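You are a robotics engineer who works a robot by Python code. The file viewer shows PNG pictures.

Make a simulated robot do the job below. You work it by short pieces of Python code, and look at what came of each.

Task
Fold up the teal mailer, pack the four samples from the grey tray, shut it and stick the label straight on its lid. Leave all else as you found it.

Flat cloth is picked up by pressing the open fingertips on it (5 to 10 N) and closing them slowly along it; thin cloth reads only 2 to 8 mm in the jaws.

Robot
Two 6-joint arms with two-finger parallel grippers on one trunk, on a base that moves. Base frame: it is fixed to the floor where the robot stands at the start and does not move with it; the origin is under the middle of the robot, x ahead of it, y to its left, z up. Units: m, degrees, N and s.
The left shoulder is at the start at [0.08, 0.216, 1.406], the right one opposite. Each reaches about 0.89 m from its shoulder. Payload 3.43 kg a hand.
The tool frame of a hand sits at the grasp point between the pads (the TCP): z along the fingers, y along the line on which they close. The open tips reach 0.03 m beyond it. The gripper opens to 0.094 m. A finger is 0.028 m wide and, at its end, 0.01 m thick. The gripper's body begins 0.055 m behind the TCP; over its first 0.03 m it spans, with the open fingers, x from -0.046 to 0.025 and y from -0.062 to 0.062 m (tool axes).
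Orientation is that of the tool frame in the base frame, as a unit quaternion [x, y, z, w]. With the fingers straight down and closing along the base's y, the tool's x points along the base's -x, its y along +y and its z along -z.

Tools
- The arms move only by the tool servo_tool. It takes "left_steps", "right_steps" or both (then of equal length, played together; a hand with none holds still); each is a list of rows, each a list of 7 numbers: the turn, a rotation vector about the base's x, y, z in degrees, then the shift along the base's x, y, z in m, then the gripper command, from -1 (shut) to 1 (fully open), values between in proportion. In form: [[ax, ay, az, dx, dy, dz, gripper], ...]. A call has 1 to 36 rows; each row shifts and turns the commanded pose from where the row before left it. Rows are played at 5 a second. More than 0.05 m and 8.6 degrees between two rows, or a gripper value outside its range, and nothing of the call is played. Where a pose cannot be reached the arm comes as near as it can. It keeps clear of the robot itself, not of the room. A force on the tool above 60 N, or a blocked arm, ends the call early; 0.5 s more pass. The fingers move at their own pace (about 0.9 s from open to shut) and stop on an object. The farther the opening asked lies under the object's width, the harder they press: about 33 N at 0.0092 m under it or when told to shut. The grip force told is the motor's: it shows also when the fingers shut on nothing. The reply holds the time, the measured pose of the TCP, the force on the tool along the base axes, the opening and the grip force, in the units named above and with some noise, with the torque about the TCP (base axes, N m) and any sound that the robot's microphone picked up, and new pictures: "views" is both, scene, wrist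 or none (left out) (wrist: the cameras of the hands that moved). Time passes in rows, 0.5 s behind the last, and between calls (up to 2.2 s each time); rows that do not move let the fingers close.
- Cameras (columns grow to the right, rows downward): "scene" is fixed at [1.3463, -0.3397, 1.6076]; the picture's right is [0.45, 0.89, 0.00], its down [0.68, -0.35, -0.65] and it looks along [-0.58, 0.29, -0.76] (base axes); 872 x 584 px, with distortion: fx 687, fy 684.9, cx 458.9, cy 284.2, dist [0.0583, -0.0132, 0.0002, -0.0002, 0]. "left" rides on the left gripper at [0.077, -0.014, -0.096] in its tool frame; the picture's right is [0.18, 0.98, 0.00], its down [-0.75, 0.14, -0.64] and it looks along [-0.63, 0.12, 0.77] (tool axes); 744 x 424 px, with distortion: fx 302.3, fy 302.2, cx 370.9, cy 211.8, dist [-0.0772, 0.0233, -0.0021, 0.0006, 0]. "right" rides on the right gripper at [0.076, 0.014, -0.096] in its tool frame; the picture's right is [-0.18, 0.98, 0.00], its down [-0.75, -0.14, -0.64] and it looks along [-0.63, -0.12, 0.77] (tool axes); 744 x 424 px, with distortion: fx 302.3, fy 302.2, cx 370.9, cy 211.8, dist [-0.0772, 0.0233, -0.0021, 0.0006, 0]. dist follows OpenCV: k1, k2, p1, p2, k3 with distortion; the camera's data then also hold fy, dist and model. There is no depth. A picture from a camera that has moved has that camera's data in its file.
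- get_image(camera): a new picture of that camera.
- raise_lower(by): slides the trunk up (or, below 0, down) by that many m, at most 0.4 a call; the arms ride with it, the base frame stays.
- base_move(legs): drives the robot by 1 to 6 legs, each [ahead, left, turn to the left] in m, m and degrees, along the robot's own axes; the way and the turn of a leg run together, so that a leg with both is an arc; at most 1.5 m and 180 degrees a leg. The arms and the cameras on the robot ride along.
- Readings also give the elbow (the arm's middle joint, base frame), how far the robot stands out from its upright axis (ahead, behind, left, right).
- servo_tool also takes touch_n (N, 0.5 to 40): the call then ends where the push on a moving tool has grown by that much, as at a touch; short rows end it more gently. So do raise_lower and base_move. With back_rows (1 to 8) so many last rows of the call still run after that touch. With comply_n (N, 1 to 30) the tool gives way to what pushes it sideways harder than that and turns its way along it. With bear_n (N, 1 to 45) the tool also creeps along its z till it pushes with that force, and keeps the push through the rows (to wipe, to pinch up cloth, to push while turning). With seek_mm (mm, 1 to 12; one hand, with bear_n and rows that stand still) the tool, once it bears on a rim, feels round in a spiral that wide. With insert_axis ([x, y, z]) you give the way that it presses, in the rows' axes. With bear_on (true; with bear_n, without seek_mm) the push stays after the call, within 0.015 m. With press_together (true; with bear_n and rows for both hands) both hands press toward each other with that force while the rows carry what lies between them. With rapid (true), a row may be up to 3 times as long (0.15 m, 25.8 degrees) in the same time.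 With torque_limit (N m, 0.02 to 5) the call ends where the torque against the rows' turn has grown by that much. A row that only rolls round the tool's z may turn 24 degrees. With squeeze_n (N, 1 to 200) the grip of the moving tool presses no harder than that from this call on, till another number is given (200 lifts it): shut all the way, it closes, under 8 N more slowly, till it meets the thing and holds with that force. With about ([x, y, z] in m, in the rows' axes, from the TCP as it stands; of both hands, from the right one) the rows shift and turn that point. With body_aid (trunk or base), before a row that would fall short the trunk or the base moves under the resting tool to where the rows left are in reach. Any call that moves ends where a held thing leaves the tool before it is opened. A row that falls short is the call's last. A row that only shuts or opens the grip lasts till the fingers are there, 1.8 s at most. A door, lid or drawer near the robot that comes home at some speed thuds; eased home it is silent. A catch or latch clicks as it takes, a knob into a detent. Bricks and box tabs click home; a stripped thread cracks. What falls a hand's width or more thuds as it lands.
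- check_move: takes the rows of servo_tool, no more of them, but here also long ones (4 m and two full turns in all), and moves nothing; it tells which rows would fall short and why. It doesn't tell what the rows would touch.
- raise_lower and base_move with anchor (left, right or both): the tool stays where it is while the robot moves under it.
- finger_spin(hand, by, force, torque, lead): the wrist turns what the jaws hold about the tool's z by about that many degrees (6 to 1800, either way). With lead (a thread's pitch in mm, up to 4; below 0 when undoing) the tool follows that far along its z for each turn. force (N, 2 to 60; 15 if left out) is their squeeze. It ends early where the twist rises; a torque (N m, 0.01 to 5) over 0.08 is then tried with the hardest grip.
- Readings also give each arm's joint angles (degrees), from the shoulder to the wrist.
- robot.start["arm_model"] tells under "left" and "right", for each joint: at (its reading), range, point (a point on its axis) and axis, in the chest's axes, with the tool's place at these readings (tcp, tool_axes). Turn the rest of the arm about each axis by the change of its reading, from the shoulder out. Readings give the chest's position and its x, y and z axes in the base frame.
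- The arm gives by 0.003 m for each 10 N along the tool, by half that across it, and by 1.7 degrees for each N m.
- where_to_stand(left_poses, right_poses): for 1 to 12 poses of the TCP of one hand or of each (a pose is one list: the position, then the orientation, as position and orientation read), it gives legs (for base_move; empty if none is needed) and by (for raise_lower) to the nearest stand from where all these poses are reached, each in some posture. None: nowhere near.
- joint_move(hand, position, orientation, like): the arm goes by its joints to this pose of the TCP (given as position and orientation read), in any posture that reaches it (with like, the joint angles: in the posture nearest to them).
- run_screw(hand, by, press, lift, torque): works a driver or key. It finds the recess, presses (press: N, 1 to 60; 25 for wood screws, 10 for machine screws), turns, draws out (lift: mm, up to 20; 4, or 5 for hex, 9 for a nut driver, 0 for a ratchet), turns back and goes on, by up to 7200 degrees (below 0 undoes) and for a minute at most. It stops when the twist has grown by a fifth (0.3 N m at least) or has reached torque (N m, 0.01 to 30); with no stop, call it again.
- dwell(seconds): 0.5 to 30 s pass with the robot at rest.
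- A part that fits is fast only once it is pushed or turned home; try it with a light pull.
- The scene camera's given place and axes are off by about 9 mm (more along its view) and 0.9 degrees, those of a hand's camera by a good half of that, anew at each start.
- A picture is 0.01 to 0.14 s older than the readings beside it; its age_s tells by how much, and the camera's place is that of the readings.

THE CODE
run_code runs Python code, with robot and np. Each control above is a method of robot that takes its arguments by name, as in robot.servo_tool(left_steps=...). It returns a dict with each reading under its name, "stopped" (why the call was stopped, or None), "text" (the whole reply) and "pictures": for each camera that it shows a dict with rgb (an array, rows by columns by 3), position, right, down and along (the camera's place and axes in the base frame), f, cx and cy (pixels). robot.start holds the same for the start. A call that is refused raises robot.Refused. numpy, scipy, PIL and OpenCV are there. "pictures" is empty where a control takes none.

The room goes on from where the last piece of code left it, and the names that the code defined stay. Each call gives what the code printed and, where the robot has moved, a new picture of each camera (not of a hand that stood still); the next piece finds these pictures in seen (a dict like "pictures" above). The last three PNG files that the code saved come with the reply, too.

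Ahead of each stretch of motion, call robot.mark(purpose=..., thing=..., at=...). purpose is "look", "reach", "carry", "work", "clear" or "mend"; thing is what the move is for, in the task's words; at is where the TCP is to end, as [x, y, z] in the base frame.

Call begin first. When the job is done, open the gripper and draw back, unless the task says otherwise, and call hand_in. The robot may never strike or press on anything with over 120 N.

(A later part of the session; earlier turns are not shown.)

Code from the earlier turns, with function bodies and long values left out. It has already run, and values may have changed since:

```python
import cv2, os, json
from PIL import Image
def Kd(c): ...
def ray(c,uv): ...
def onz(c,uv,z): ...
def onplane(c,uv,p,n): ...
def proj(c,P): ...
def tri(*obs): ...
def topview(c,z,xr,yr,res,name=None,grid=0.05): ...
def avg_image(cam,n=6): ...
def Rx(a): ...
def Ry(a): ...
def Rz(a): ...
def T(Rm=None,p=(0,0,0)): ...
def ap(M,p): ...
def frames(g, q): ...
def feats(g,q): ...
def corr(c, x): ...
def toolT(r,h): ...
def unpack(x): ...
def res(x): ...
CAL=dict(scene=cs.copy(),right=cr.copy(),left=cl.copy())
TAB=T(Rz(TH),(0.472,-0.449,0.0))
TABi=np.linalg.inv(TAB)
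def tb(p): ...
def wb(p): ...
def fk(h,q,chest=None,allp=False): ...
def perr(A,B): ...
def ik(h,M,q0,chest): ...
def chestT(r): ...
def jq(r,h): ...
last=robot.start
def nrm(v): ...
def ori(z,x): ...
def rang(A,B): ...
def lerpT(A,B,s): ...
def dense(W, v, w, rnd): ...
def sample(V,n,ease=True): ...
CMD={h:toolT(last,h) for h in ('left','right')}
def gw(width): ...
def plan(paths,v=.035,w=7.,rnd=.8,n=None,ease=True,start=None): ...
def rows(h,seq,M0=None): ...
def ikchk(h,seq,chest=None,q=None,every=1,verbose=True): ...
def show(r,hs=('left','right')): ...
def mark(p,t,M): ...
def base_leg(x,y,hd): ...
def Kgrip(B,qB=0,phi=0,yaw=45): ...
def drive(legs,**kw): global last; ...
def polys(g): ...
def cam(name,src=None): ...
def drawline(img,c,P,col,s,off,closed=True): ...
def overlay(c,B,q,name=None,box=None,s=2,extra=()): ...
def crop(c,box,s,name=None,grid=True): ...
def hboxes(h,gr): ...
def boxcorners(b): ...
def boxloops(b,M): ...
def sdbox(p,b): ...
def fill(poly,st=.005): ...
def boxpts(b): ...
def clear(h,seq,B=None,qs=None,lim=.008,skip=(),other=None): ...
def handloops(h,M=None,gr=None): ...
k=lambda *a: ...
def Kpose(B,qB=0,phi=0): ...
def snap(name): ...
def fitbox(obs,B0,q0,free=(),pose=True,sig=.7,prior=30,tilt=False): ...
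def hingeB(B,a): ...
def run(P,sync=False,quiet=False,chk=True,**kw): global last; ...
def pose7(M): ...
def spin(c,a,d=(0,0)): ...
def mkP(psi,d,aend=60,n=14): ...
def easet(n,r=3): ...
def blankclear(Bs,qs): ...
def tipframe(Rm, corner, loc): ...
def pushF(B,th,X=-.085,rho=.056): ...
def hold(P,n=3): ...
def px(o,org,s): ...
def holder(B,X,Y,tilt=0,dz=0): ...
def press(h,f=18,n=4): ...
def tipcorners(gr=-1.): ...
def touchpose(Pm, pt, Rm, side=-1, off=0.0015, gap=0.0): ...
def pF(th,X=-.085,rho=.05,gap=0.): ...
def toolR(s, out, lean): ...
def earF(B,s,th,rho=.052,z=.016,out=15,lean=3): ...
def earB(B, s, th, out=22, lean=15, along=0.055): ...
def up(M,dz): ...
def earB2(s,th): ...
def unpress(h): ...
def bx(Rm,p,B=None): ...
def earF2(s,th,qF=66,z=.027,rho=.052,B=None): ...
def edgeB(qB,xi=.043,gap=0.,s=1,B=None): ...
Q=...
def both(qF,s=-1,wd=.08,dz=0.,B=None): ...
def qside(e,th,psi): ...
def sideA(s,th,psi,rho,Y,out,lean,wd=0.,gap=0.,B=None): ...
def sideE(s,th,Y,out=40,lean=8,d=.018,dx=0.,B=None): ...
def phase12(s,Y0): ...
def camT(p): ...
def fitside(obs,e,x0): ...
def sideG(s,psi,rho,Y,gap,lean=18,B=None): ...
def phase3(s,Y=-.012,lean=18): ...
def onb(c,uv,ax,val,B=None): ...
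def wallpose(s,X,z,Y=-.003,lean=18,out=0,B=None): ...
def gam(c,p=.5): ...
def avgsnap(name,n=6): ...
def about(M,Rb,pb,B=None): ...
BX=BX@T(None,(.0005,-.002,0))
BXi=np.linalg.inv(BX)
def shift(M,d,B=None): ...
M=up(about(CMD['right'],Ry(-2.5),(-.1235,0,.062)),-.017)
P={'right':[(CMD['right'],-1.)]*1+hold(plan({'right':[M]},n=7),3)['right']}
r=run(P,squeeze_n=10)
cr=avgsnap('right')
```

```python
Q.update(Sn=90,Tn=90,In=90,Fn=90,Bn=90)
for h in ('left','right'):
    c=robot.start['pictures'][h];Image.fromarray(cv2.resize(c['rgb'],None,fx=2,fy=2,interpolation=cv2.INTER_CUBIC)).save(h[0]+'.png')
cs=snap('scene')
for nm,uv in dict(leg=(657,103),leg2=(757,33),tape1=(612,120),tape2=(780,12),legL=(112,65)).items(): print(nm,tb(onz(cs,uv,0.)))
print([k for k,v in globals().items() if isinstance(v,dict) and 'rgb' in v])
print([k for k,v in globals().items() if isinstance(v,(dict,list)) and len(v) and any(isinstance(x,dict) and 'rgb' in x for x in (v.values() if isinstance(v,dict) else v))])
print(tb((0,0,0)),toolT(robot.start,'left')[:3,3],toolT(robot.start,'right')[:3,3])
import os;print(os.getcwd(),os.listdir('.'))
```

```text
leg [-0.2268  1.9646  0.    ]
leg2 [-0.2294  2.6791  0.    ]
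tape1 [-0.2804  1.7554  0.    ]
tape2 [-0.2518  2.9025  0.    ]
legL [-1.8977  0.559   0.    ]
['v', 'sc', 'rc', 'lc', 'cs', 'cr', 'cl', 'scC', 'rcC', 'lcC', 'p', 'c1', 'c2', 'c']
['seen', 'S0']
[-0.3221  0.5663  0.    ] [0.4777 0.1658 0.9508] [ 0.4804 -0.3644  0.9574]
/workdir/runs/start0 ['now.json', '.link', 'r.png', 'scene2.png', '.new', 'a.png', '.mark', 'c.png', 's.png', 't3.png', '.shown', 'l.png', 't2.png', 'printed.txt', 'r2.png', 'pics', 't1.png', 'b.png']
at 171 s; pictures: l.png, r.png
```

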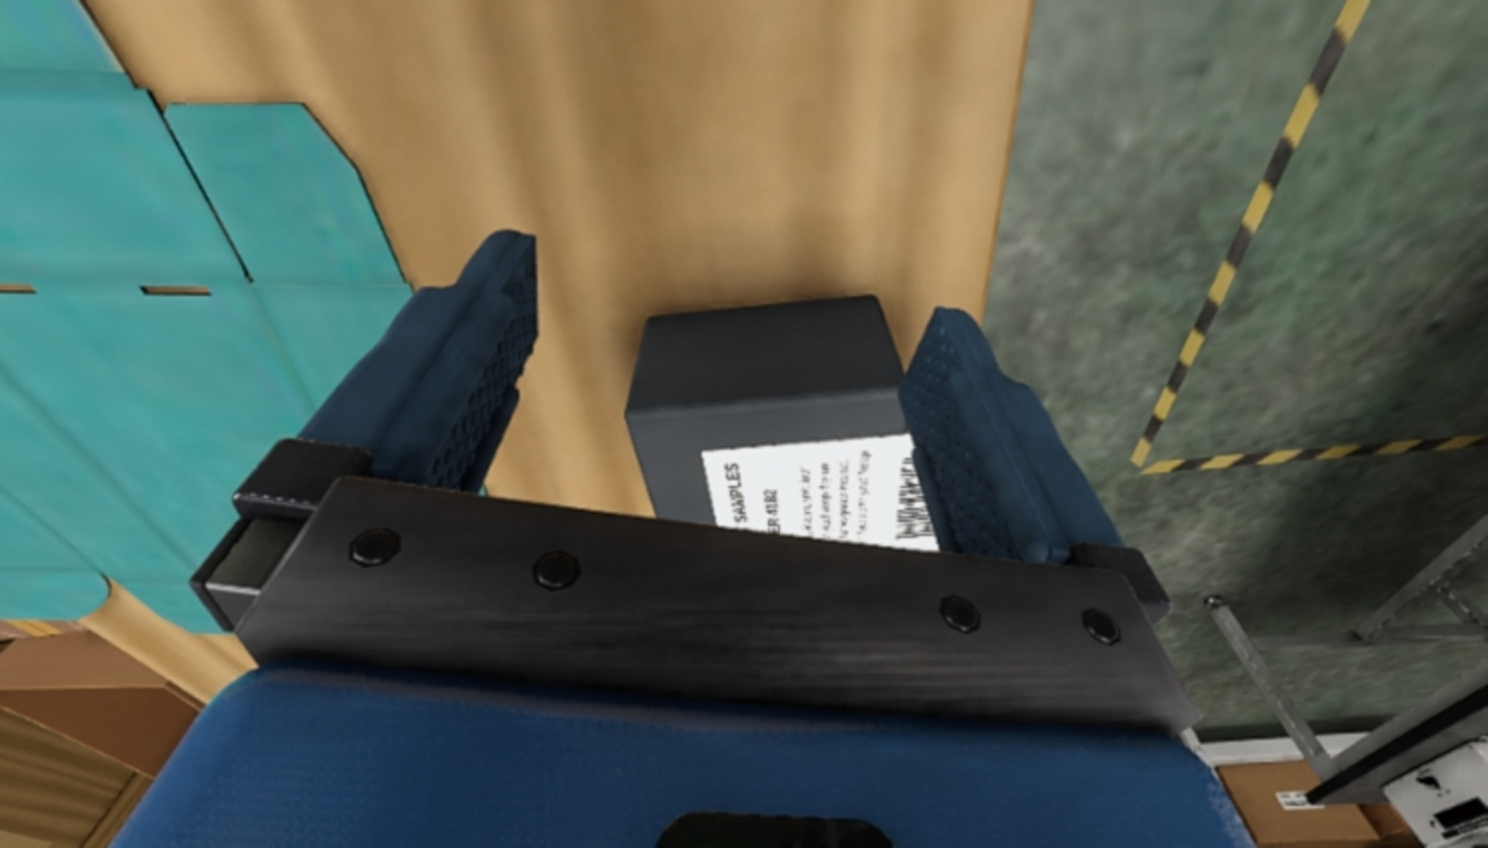

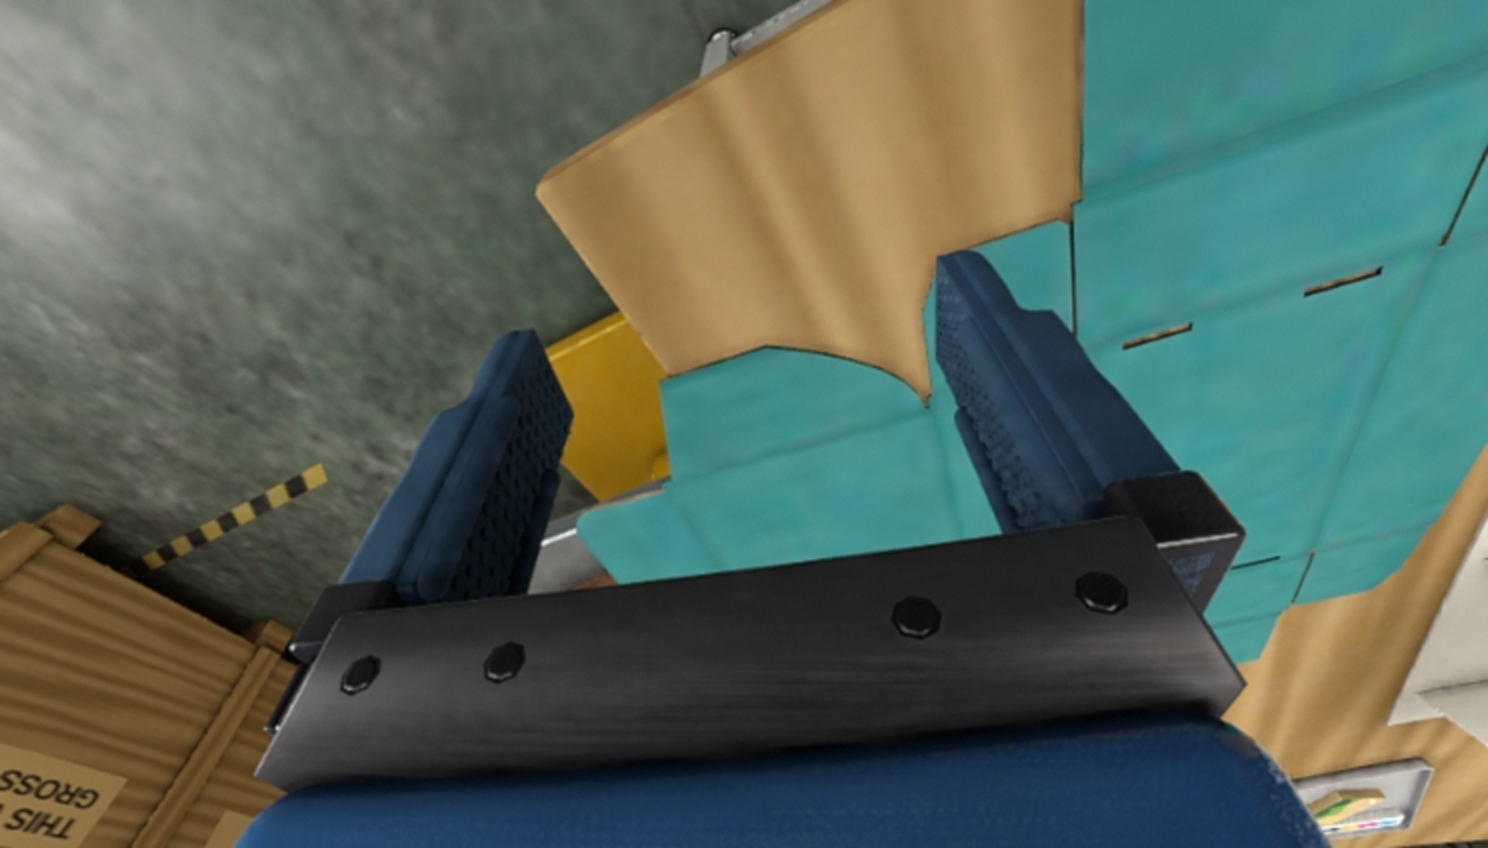

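```python
cL=corr(robot.start['pictures']['left'],CAL['left']);cR=corr(robot.start['pictures']['right'],CAL['right'])
for nm,uv in dict(corner=(570,232),tapeA=(677,2),tapeB=(742,220),leg=(607,301),leg2=(680,318),wall=(640,370)).items(): print(nm,tb(onz(cL,uv,0.)))
for nm,uv in dict(t1=(713,380),t2=(716,384),t3=(706,413),t4=(650,391),edge=(740,418)).items(): print(nm,tb(onz(cR,uv,.8)),tb(onz(cR,uv,.825)))
crop(cR,(620,350,744,424),10,'r.png')
```

```text
corner [1.2514 1.5005 0.    ]
tapeA [0.2815 1.5083 0.    ]
tapeB [1.2708 2.3838 0.    ]
leg [1.9562 1.9891 0.    ]
leg2 [2.2836 2.6651 0.    ]
wall [3.287  2.8744 0.    ]
t1 [1.0248 0.506  0.8   ] [0.9199 0.4674 0.825 ]
t2 [1.0621 0.5188 0.8   ] [0.9535 0.4789 0.825 ]
t3 [1.3547 0.5498 0.8   ] [1.2173 0.5069 0.825 ]
t4 [1.0327 0.3748 0.8   ] [0.927  0.3491 0.825 ]
edge [1.4611 0.6507 0.8   ] [1.3131 0.5979 0.825 ]
at 171 s; pictures: r.png
```

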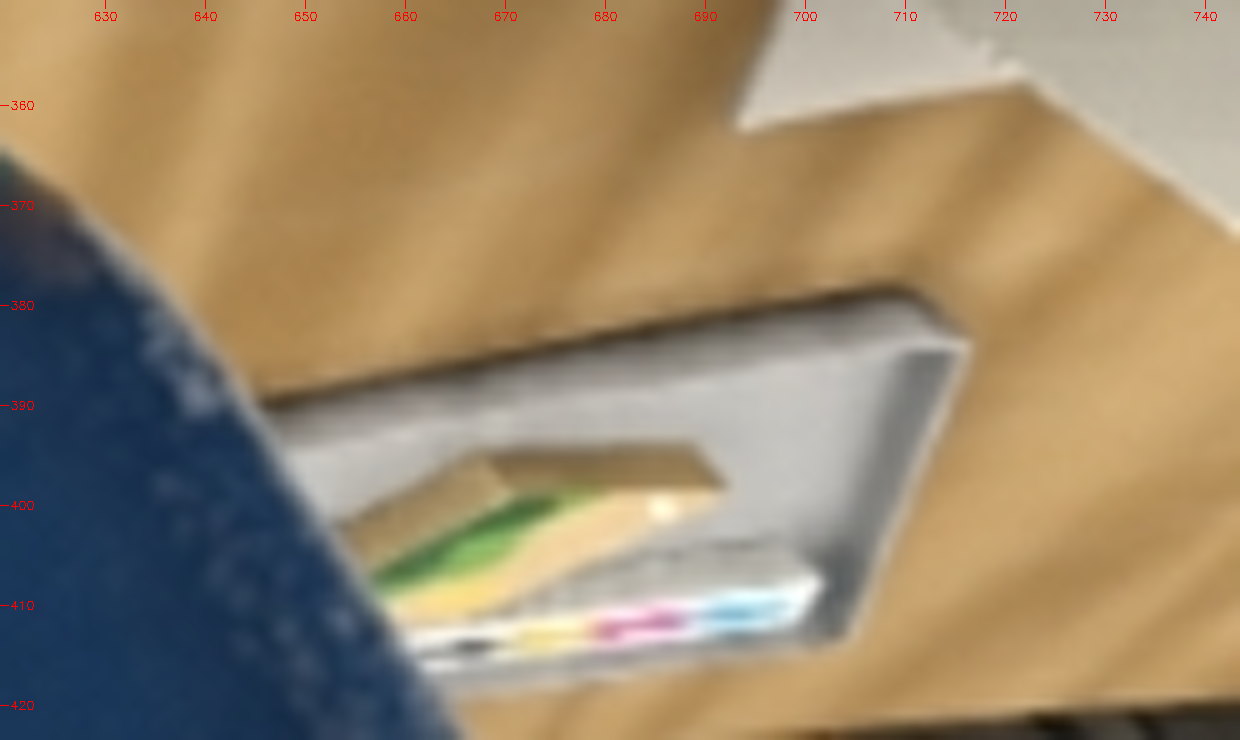

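```python
def robT(r=None):
    x,y,h=(last if r is None else r)['robot x, y, heading'];return T(Rz(h),(x,y,0))
BN=TAB@T(Rz(90),(.135,.285,(TABi@BX)[2,3]))
RN=BN@BXi@robT();hd=np.degrees(np.arctan2(RN[1,0],RN[0,0]))
print('robot to',RN[:2,3],hd,tb(RN[:3,3]))
leg=base_leg(RN[0,3],RN[1,3],hd);print(leg)
Ls={h:toolT(last,h) for h in CMD}
REL={h:BXi@Ls[h] for h in CMD}
tg={h:up(CMD[h],Ls[h][2,3]-CMD[h][2,3]+.012) for h in CMD}
mark('carry','teal mailer',BN@REL['left'])
r=run(plan(tg:={h:[tg[h]] for h in tg},n=4))
cs=snap('scene');overlay(cs,up(BX,.012),Q,'s.png',(140,20,420,320),3)
```

```text
robot to [ 0.0402 -0.2058] 9.306856968536088 [-0.3431  0.3576 -0.    ]
[0.023375690020554243, 0.2989965036755097, -26.693143031463904]
stopped: None t 172.3
left tab [0.073  0.3217 0.8464] dev [ 3.5  1.1 -1.9] 0.7deg F(tab) [-0.5  1.  -0.8] M [-0.31 -0.04 -0.03] w 0.0133 gf 32.9 q [-19.  -2.  98.  -8. -81.  27.]
right tab [0.1847 0.1031 0.849 ] dev [ 2.5  2.1 -2.9] 0.4deg F(tab) [ 0.9 -1.2 -0.7] M [0.39 0.11 0.  ] w 0.0152 gf 7.8 q [-13.   2.  95.  -4. -79.   6.]
  | left joints allow a turn about the tool's z of: [200.0, -140.0]
  | right joints allow a turn about the tool's z of: [160.0, -170.0]
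at 172 s; pictures: scene, right, left, s.png
```

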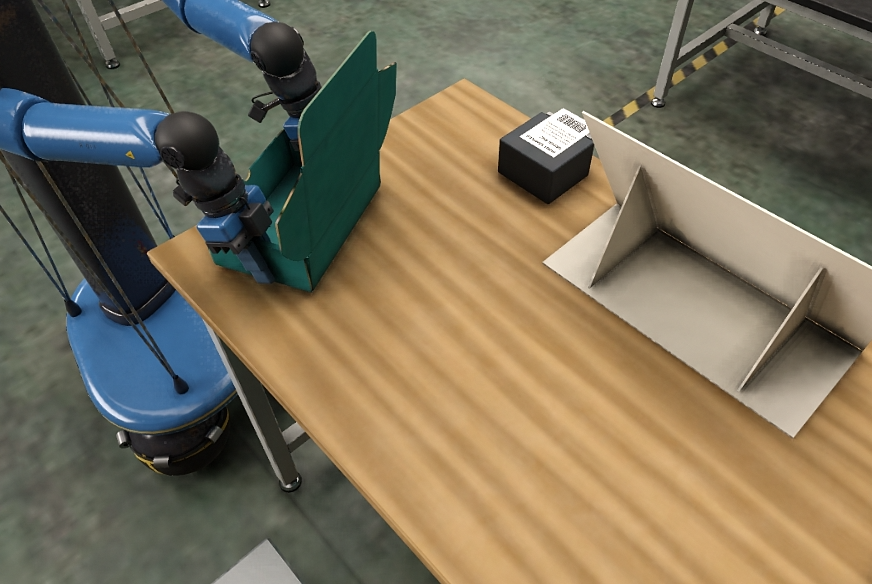

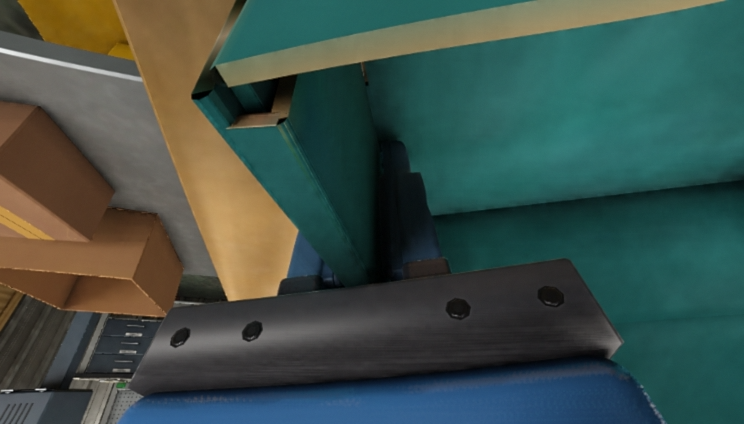

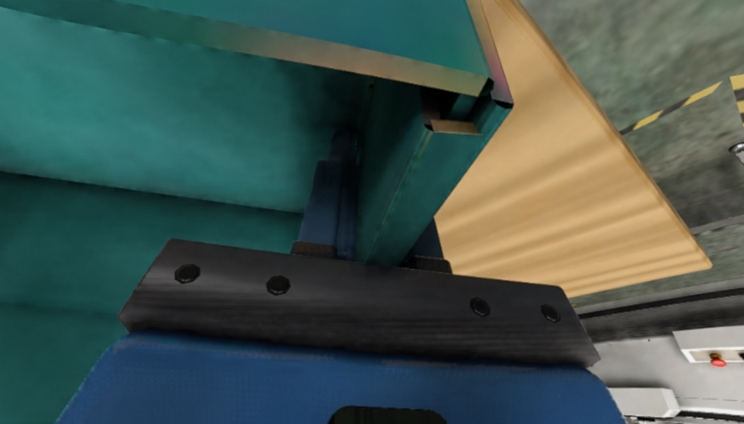

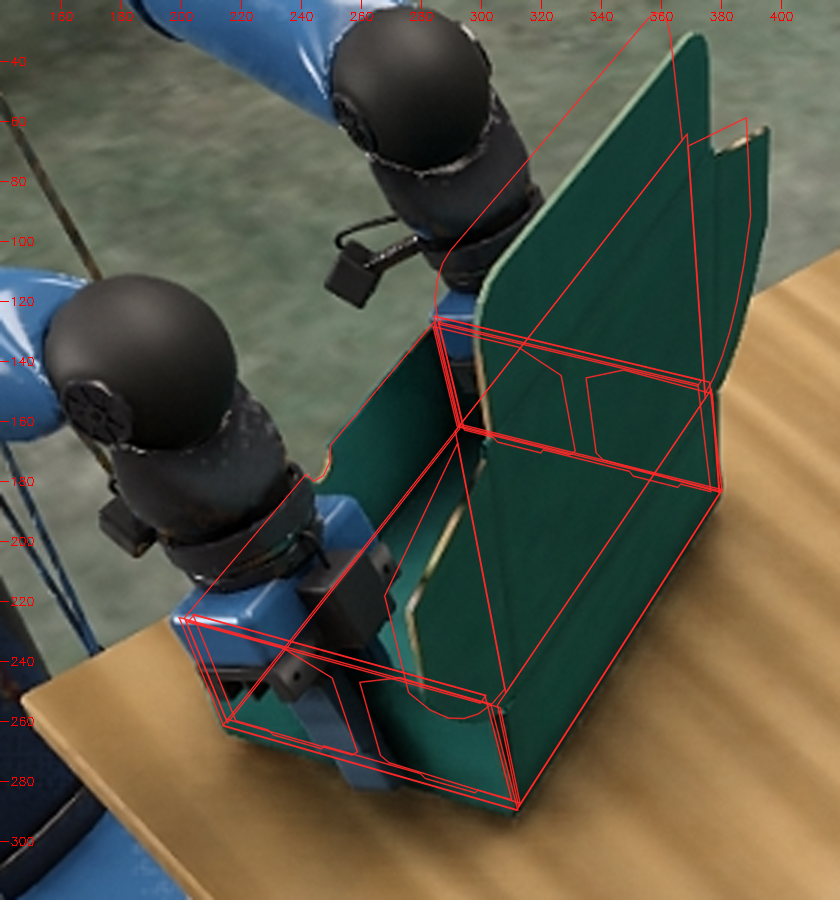

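```python
R0=robT()
r=drive([leg])
BX=robT()@np.linalg.inv(R0)@BX;BXi=np.linalg.inv(BX);print(tb(BX[:3,3]),np.degrees(np.arctan2((TABi@BX)[1,0],(TABi@BX)[0,0])))
for h in CMD: print(h,(BXi@CMD[h])[:3,3],REL[h][:3,3])
tg={h:[up(CMD[h],(REL[h][2,3]-(BXi@CMD[h])[2,3])-.001)] for h in CMD}
r=run(plan(tg,n=4))
cs=avgsnap('scene');overlay(cs,BX,Q,'s.png',(160,20,460,320),3)
```

```text
stopped: None t 174.9
left tab [0.1375 0.416  0.8446] dev [0. 0. 0.] 0.0deg F(tab) [ 0.5  2.6 -1.2] M [-0.22  0.1  -0.01] w 0.0133 gf 33.2 q [-19.  -2.  98.  -8. -81.  27.]
right tab [0.1409 0.1719 0.8503] dev [0. 0. 0.] 0.0deg F(tab) [ 0.4 -2.9  0.7] M [ 0.37 -0.04  0.02] w 0.0153 gf 8.0 q [-13.   2.  95.  -4. -79.   6.]
robot [0.0391, -0.1959, 9.6] tab [-0.3413  0.3674  0.    ] chest [0.0409, -0.1949, 1.4051] stands [0.528, 0.386, 0.32, 0.334]
[0.1372 0.2973 0.8022] 90.2931430314639
left [ 0.1187 -0.0009  0.0424] [ 0.1203 -0.0035  0.0341]
right [-0.1254 -0.003   0.0481] [-0.1236 -0.0057  0.0377]
stopped: None t 176.9
left tab [0.1363 0.417  0.8373] dev [-1.2  1.   2. ] 0.3deg F(tab) [ 0.9 -3.  -2.6] M [-0.13 -0.01  0.09] w 0.0133 gf 33.0 q [-19.  -2.  97.  -8. -79.  27.]
right tab [0.1402 0.1703 0.8401] dev [-0.7 -1.6  1.2] 0.7deg F(tab) [-0.7  1.9  1.5] M [ 0.37 -0.17  0.05] w 0.0147 gf 9.6 q [-13.   2.  93.  -4. -77.   5.]
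  | left joints allow a turn about the tool's z of: [200.0, -140.0]
  | right joints allow a turn about the tool's z of: [160.0, -170.0]
at 177 s; pictures: scene, right, left, s.png
```

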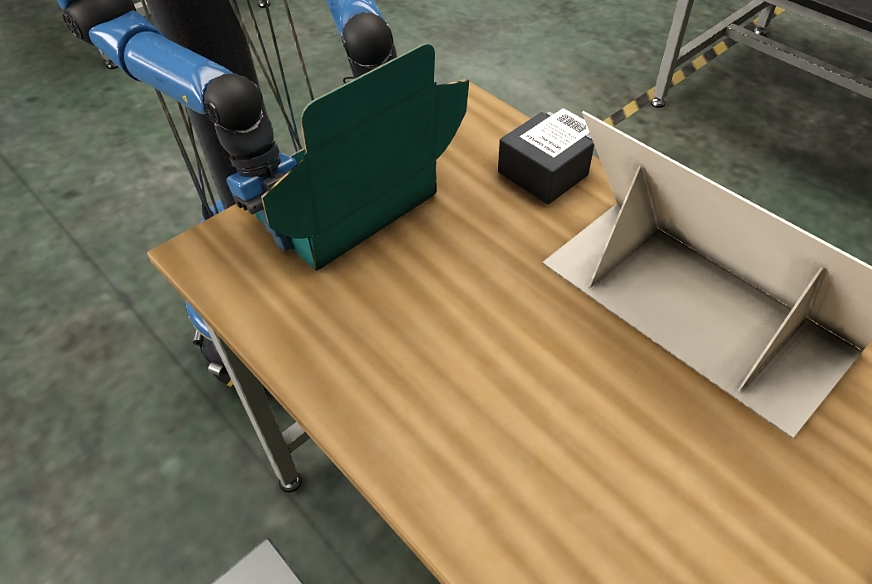

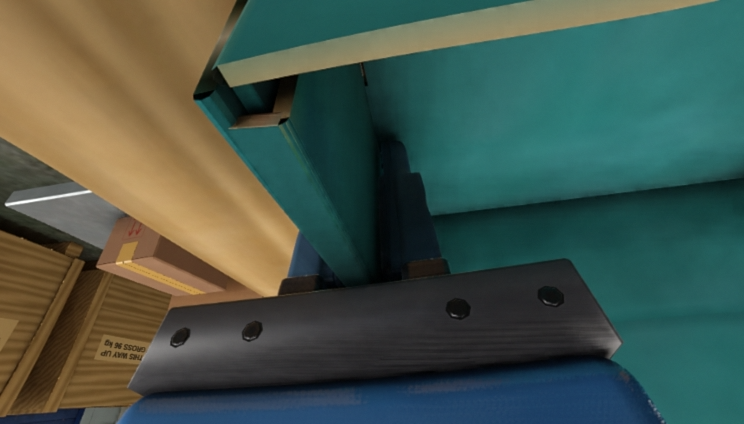

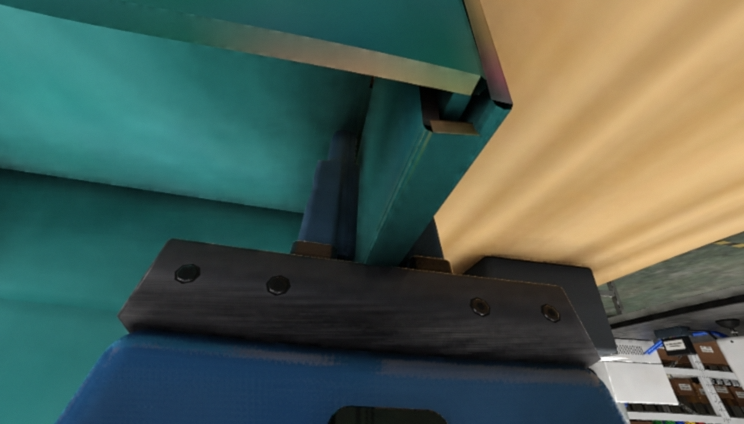

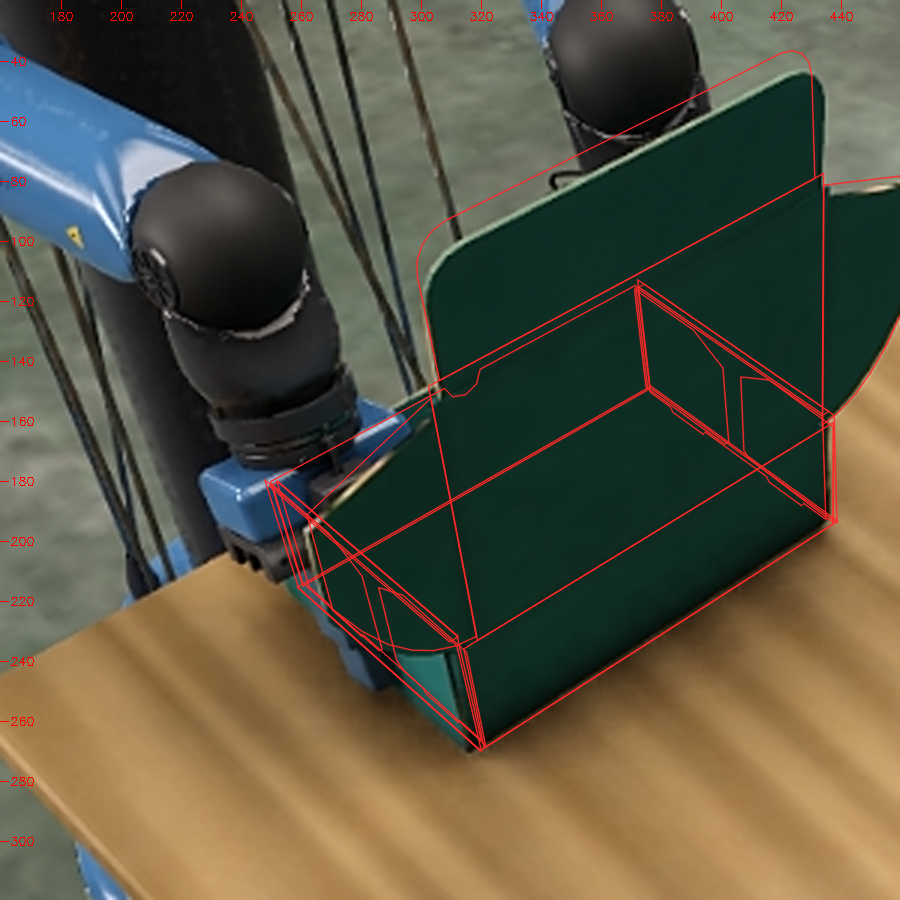

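```python
def rp(x,y,z,lean=20,yaw=0,Rb=None):
    # pose in the robot's own frame: camera on the robot's side, fingers leaning forward
    return (robT() if Rb is None else Rb)@T(Rz(yaw)@Ry(-lean)@ori((0,0,-1),(-1,0,0)),(x,y,z))
for h in CMD: CMD[h]=toolT(last,h);print(h,(np.linalg.inv(robT())@CMD[h])[:3].round(3))
for h,s in (('left',1),('right',-1)):
    for x,z,l in ((.44,1.02,20),(.44,1.06,25),(.45,1.1,30)):
        ikchk(h,[lerpT(CMD[h],rp(x,s*.19,z,l),t) for t in np.linspace(0,1,6)])
# reach for a steep tool, far ahead
for x in (.55,.6,.65,.7,.75,.8):
    o=[]
    for l in (0,15,30,45):
        best=9
        for dz in (0,-.15,-.3):
            q,e=ik('left',rp(x,.1,.83,l),jq(last,'left'),up(chestT(last),dz));best=min(best,e)
        o.append(round(best*1000))
    print(x,o)
```

```text
left [[-0.945 -0.128  0.301  0.468]
 [-0.12   0.992  0.043  0.109]
 [-0.304  0.005 -0.953  0.837]]
right [[-0.942 -0.126  0.31   0.502]
 [-0.13   0.991  0.006 -0.135]
 [-0.309 -0.034 -0.951  0.84 ]]
left maxerr mm 0.0@4 min [ -19.   -5.   97.   -8. -109.    4.] max [ -4.  -2. 132.  -2. -79.  27.] end [  -4.   -3.  132.   -2. -109.    4.] jump 8
left maxerr mm 0.0@2 min [ -19.   -6.   97.   -8. -111.    4.] max [ -5.  -2. 138.  -2. -79.  27.] end [  -5.   -2.  138.   -2. -111.    4.] jump 10
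left maxerr mm 0.0@1 min [ -19.   -5.   97.   -8. -113.    3.] max [ -5.   1. 142.  -3. -79.  27.] end [  -5.    1.  142.   -3. -113.    3.] jump 11
right maxerr mm 0.0@4 min [ -13.   -3.   93.   -4. -109.    5.] max [ -6.   2. 132.  -2. -77.   6.] end [  -6.   -3.  132.   -2. -109.    5.] jump 9
right maxerr mm 0.0@0 min [ -13.   -4.   93.   -4. -111.    4.] max [ -6.   2. 138.  -3. -77.   6.] end [  -6.   -2.  138.   -3. -111.    4.] jump 11
right maxerr mm 0.0@1 min [ -13.   -3.   93.   -4. -113.    4.] max [ -6.   2. 141.  -3. -77.   6.] end [  -6.    2.  141.   -3. -113.    4.] jump 12
0.55 [0, 0, 0, 0]
0.6 [0, 0, 0, 0]
0.65 [0, 0, 0, 0]
0.7 [0, 0, 0, 0]
0.75 [0, 0, 0, 0]
0.8 [32, 0, 0, 0]
at 177 s; pictures: none, as the robot has not moved
```

```python
P={}
for h,s in (('left',1),('right',-1)):
    M0=up(CMD[h],-.001);M1=M0@T(None,(0,0,-.10))
    M2=rp(.44,s*.19,1.06,25)
    P[h]=[(M0,gw(.04))]*3+plan({h:[(M1,gw(.045)),(M2,gw(.088))]},n=12,start={h:(M0,gw(.04))})[h]
    clear(h,P[h],BX,Q)
mark('clear','teal mailer',P['right'][-1][0])
r=run(P)
cs=avgsnap('scene');cl=avgsnap('left');cr=avgsnap('right')
overlay(cl,BX,Q,'l.png',None,2);overlay(cr,BX,Q,'r.png',None,2)
```

```text
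left close: body/Tf -1@0, body/If -1@0, body/Sf -1@0, tip-/base 2@0, tip-/table 4@0, tip+/table 4@0, body/Ff 4@0
right close: body/Tn 0@0, body/In 2@0, body/Sn 2@0, tip+/base 4@0, tip+/table 6@0, body/Fn 7@0, tip-/table 7@0
stopped: None t 181.6
left tab [0.1173 0.5008 1.0607] dev [-1.7  0.2  0.7] 0.2deg F(tab) [-0.4  0.4 -0.5] M [-0.01  0.    0.01] w 0.0878 gf 0.1 q [  -5.   -2.  138.   -2. -112.    4.]
right tab [0.0709 0.1248 1.0574] dev [-0.5  1.3 -2.6] 0.6deg F(tab) [ 0.3 -0.1  0.1] M [ 0.02 -0.01 -0.02] w 0.0876 gf 0.1 q [  -6.   -2.  138.   -3. -111.    4.]
  | left joints allow a turn about the tool's z of: [170.0, -160.0]
  | right joints allow a turn about the tool's z of: [160.0, -170.0]
at 182 s; pictures: scene, right, left, l.png, r.png
```

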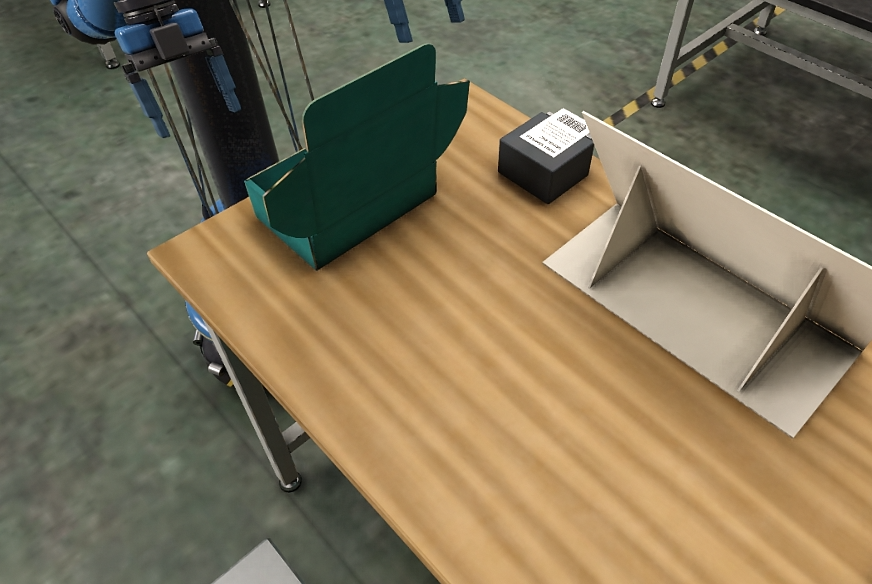

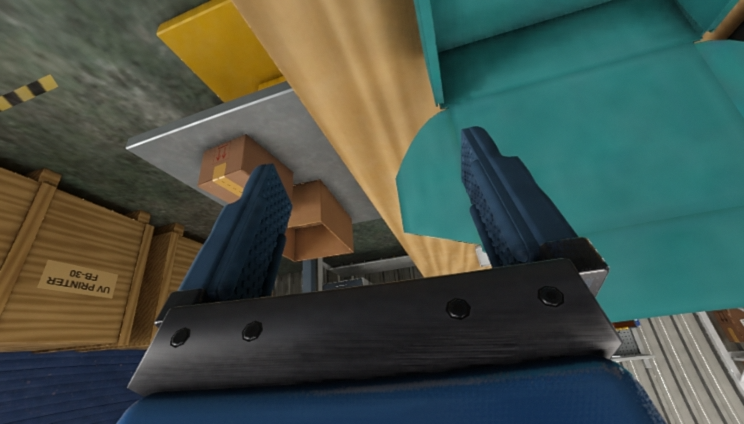

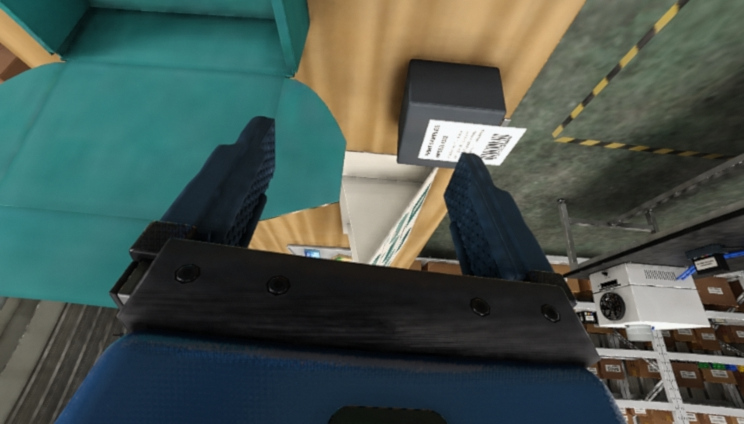

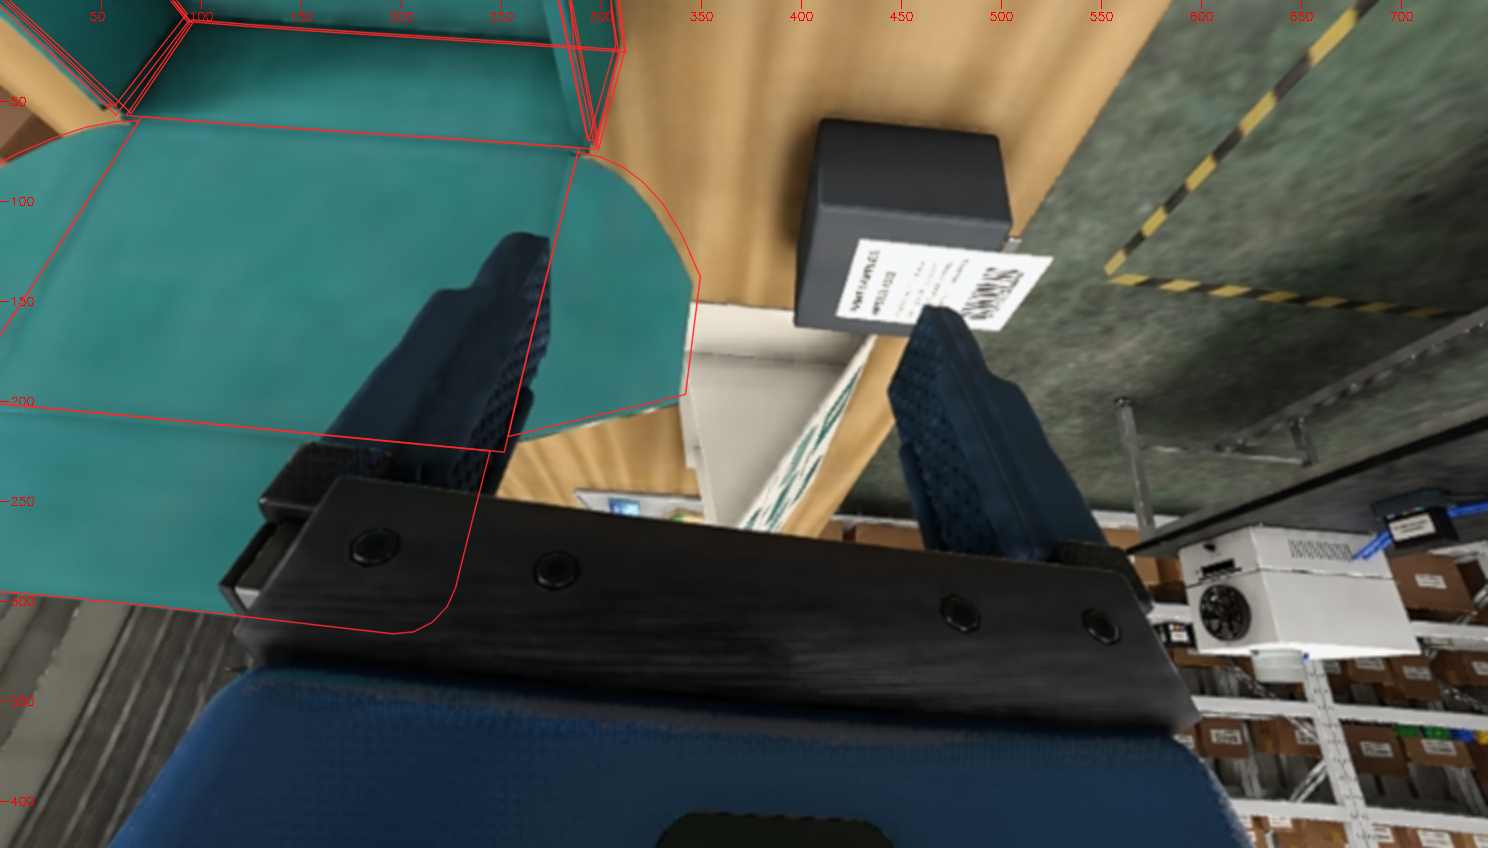

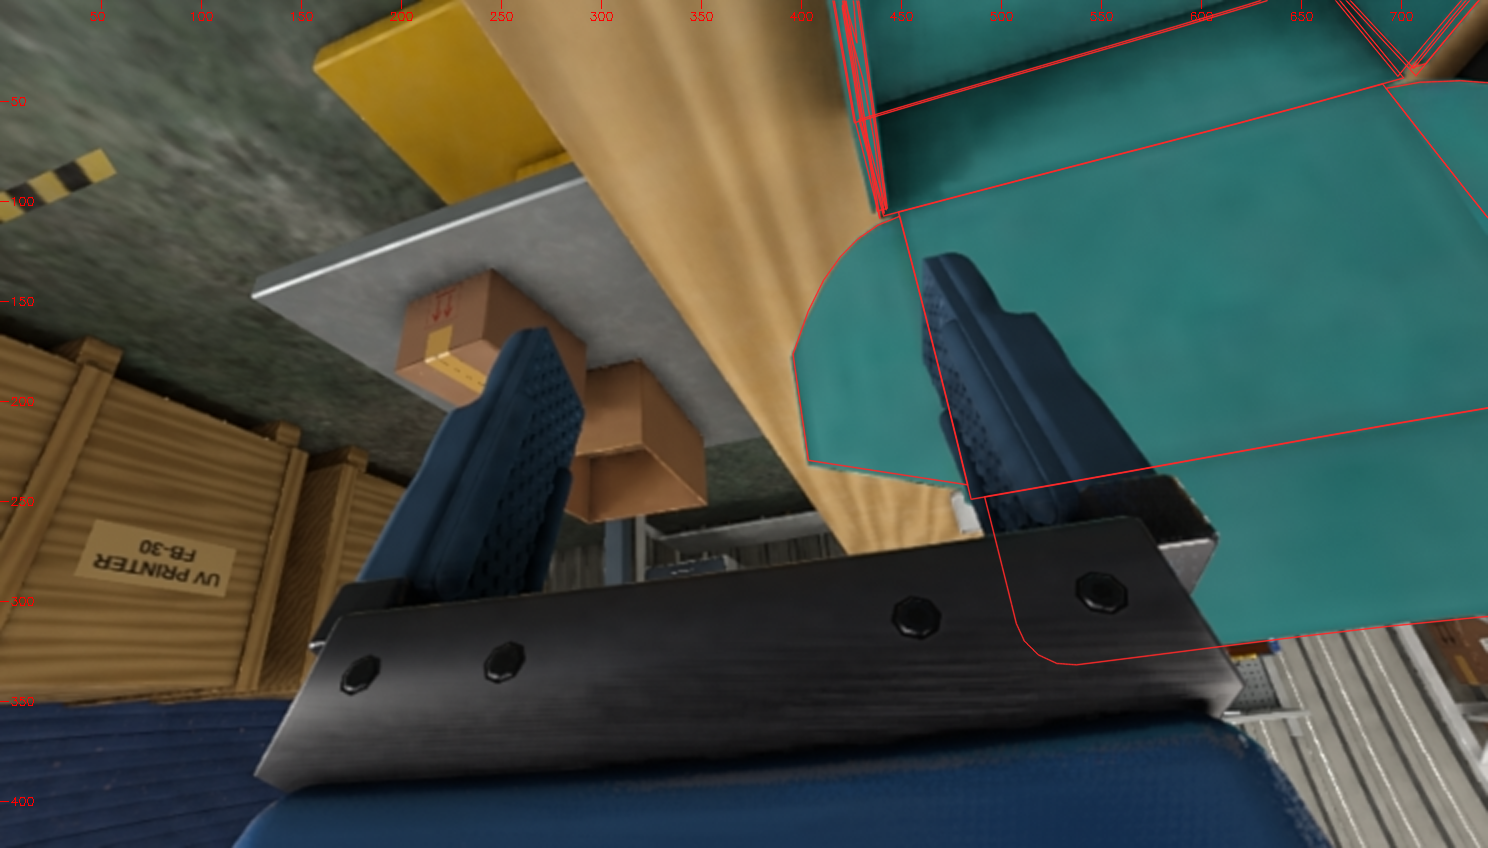

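```python
LBL1=cl;BOXR1=cr;HOME=robT()
TH=np.degrees(np.arctan2(TAB[1,0],TAB[0,0]))
def legs_to(pts):
    x0,y0,h0=last['robot x, y, heading'];L=[]
    for u,n,hd in pts:
        x,y,_=ap(TAB,(u,n,0));hd=hd+TH;dth=(hd-h0+180)%360-180
        d=Rz(-h0-dth/2)[:2,:2]@np.array([x-x0,y-y0]);k=np.sinc(np.radians(dth)/2/np.pi)
        L.append([float(d[0]/k),float(d[1]/k),float(dth)]);x0,y0,h0=x,y,hd
    return L
L=legs_to([(-.36,.92,-20),(.05,1.2,-62),(.70,1.17,-88)]);print(np.round(L,3))
mark('reach','samples in the grey tray',ap(TAB,(1.14,.4,.85)))
r=drive(L)
cl=avgsnap('left');cr=avgsnap('right');TR1l,TR1r=cl,cr
Image.fromarray(cv2.resize(cl['rgb'][::-1,::-1],None,fx=2,fy=2,interpolation=cv2.INTER_CUBIC)).save('l.png')
Image.fromarray(cv2.resize(cr['rgb'][::-1,::-1],None,fx=2,fy=2,interpolation=cv2.INTER_CUBIC)).save('r.png')
```

```text
[[ -0.148   0.534 -12.8  ]
 [  0.129   0.491 -42.   ]
 [  0.199   0.625 -26.   ]]
stopped: None t 191.9
left tab [0.9093 0.7432 1.061 ] dev [0. 0. 0.] 0.0deg F(tab) [-0.3  0.4 -0.3] M [0.   0.   0.03] w 0.0878 gf 0.0 q [  -5.   -2.  138.   -2. -112.    4.]
right tab [0.5298 0.7292 1.0581] dev [0. 0. 0.] 0.0deg F(tab) [ 0.   0.  -0.3] M [-0.01  0.    0.01] w 0.0876 gf 0.1 q [  -6.   -2.  138.   -3. -111.    5.]
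robot [0.8034, 0.874, -71.0] tab [0.6996 1.1707 0.    ] chest [0.8048, 0.8768, 1.4055] stands [0.464, 0.38, 0.36, 0.321]
at 192 s; pictures: scene, right, left, l.png, r.png
```

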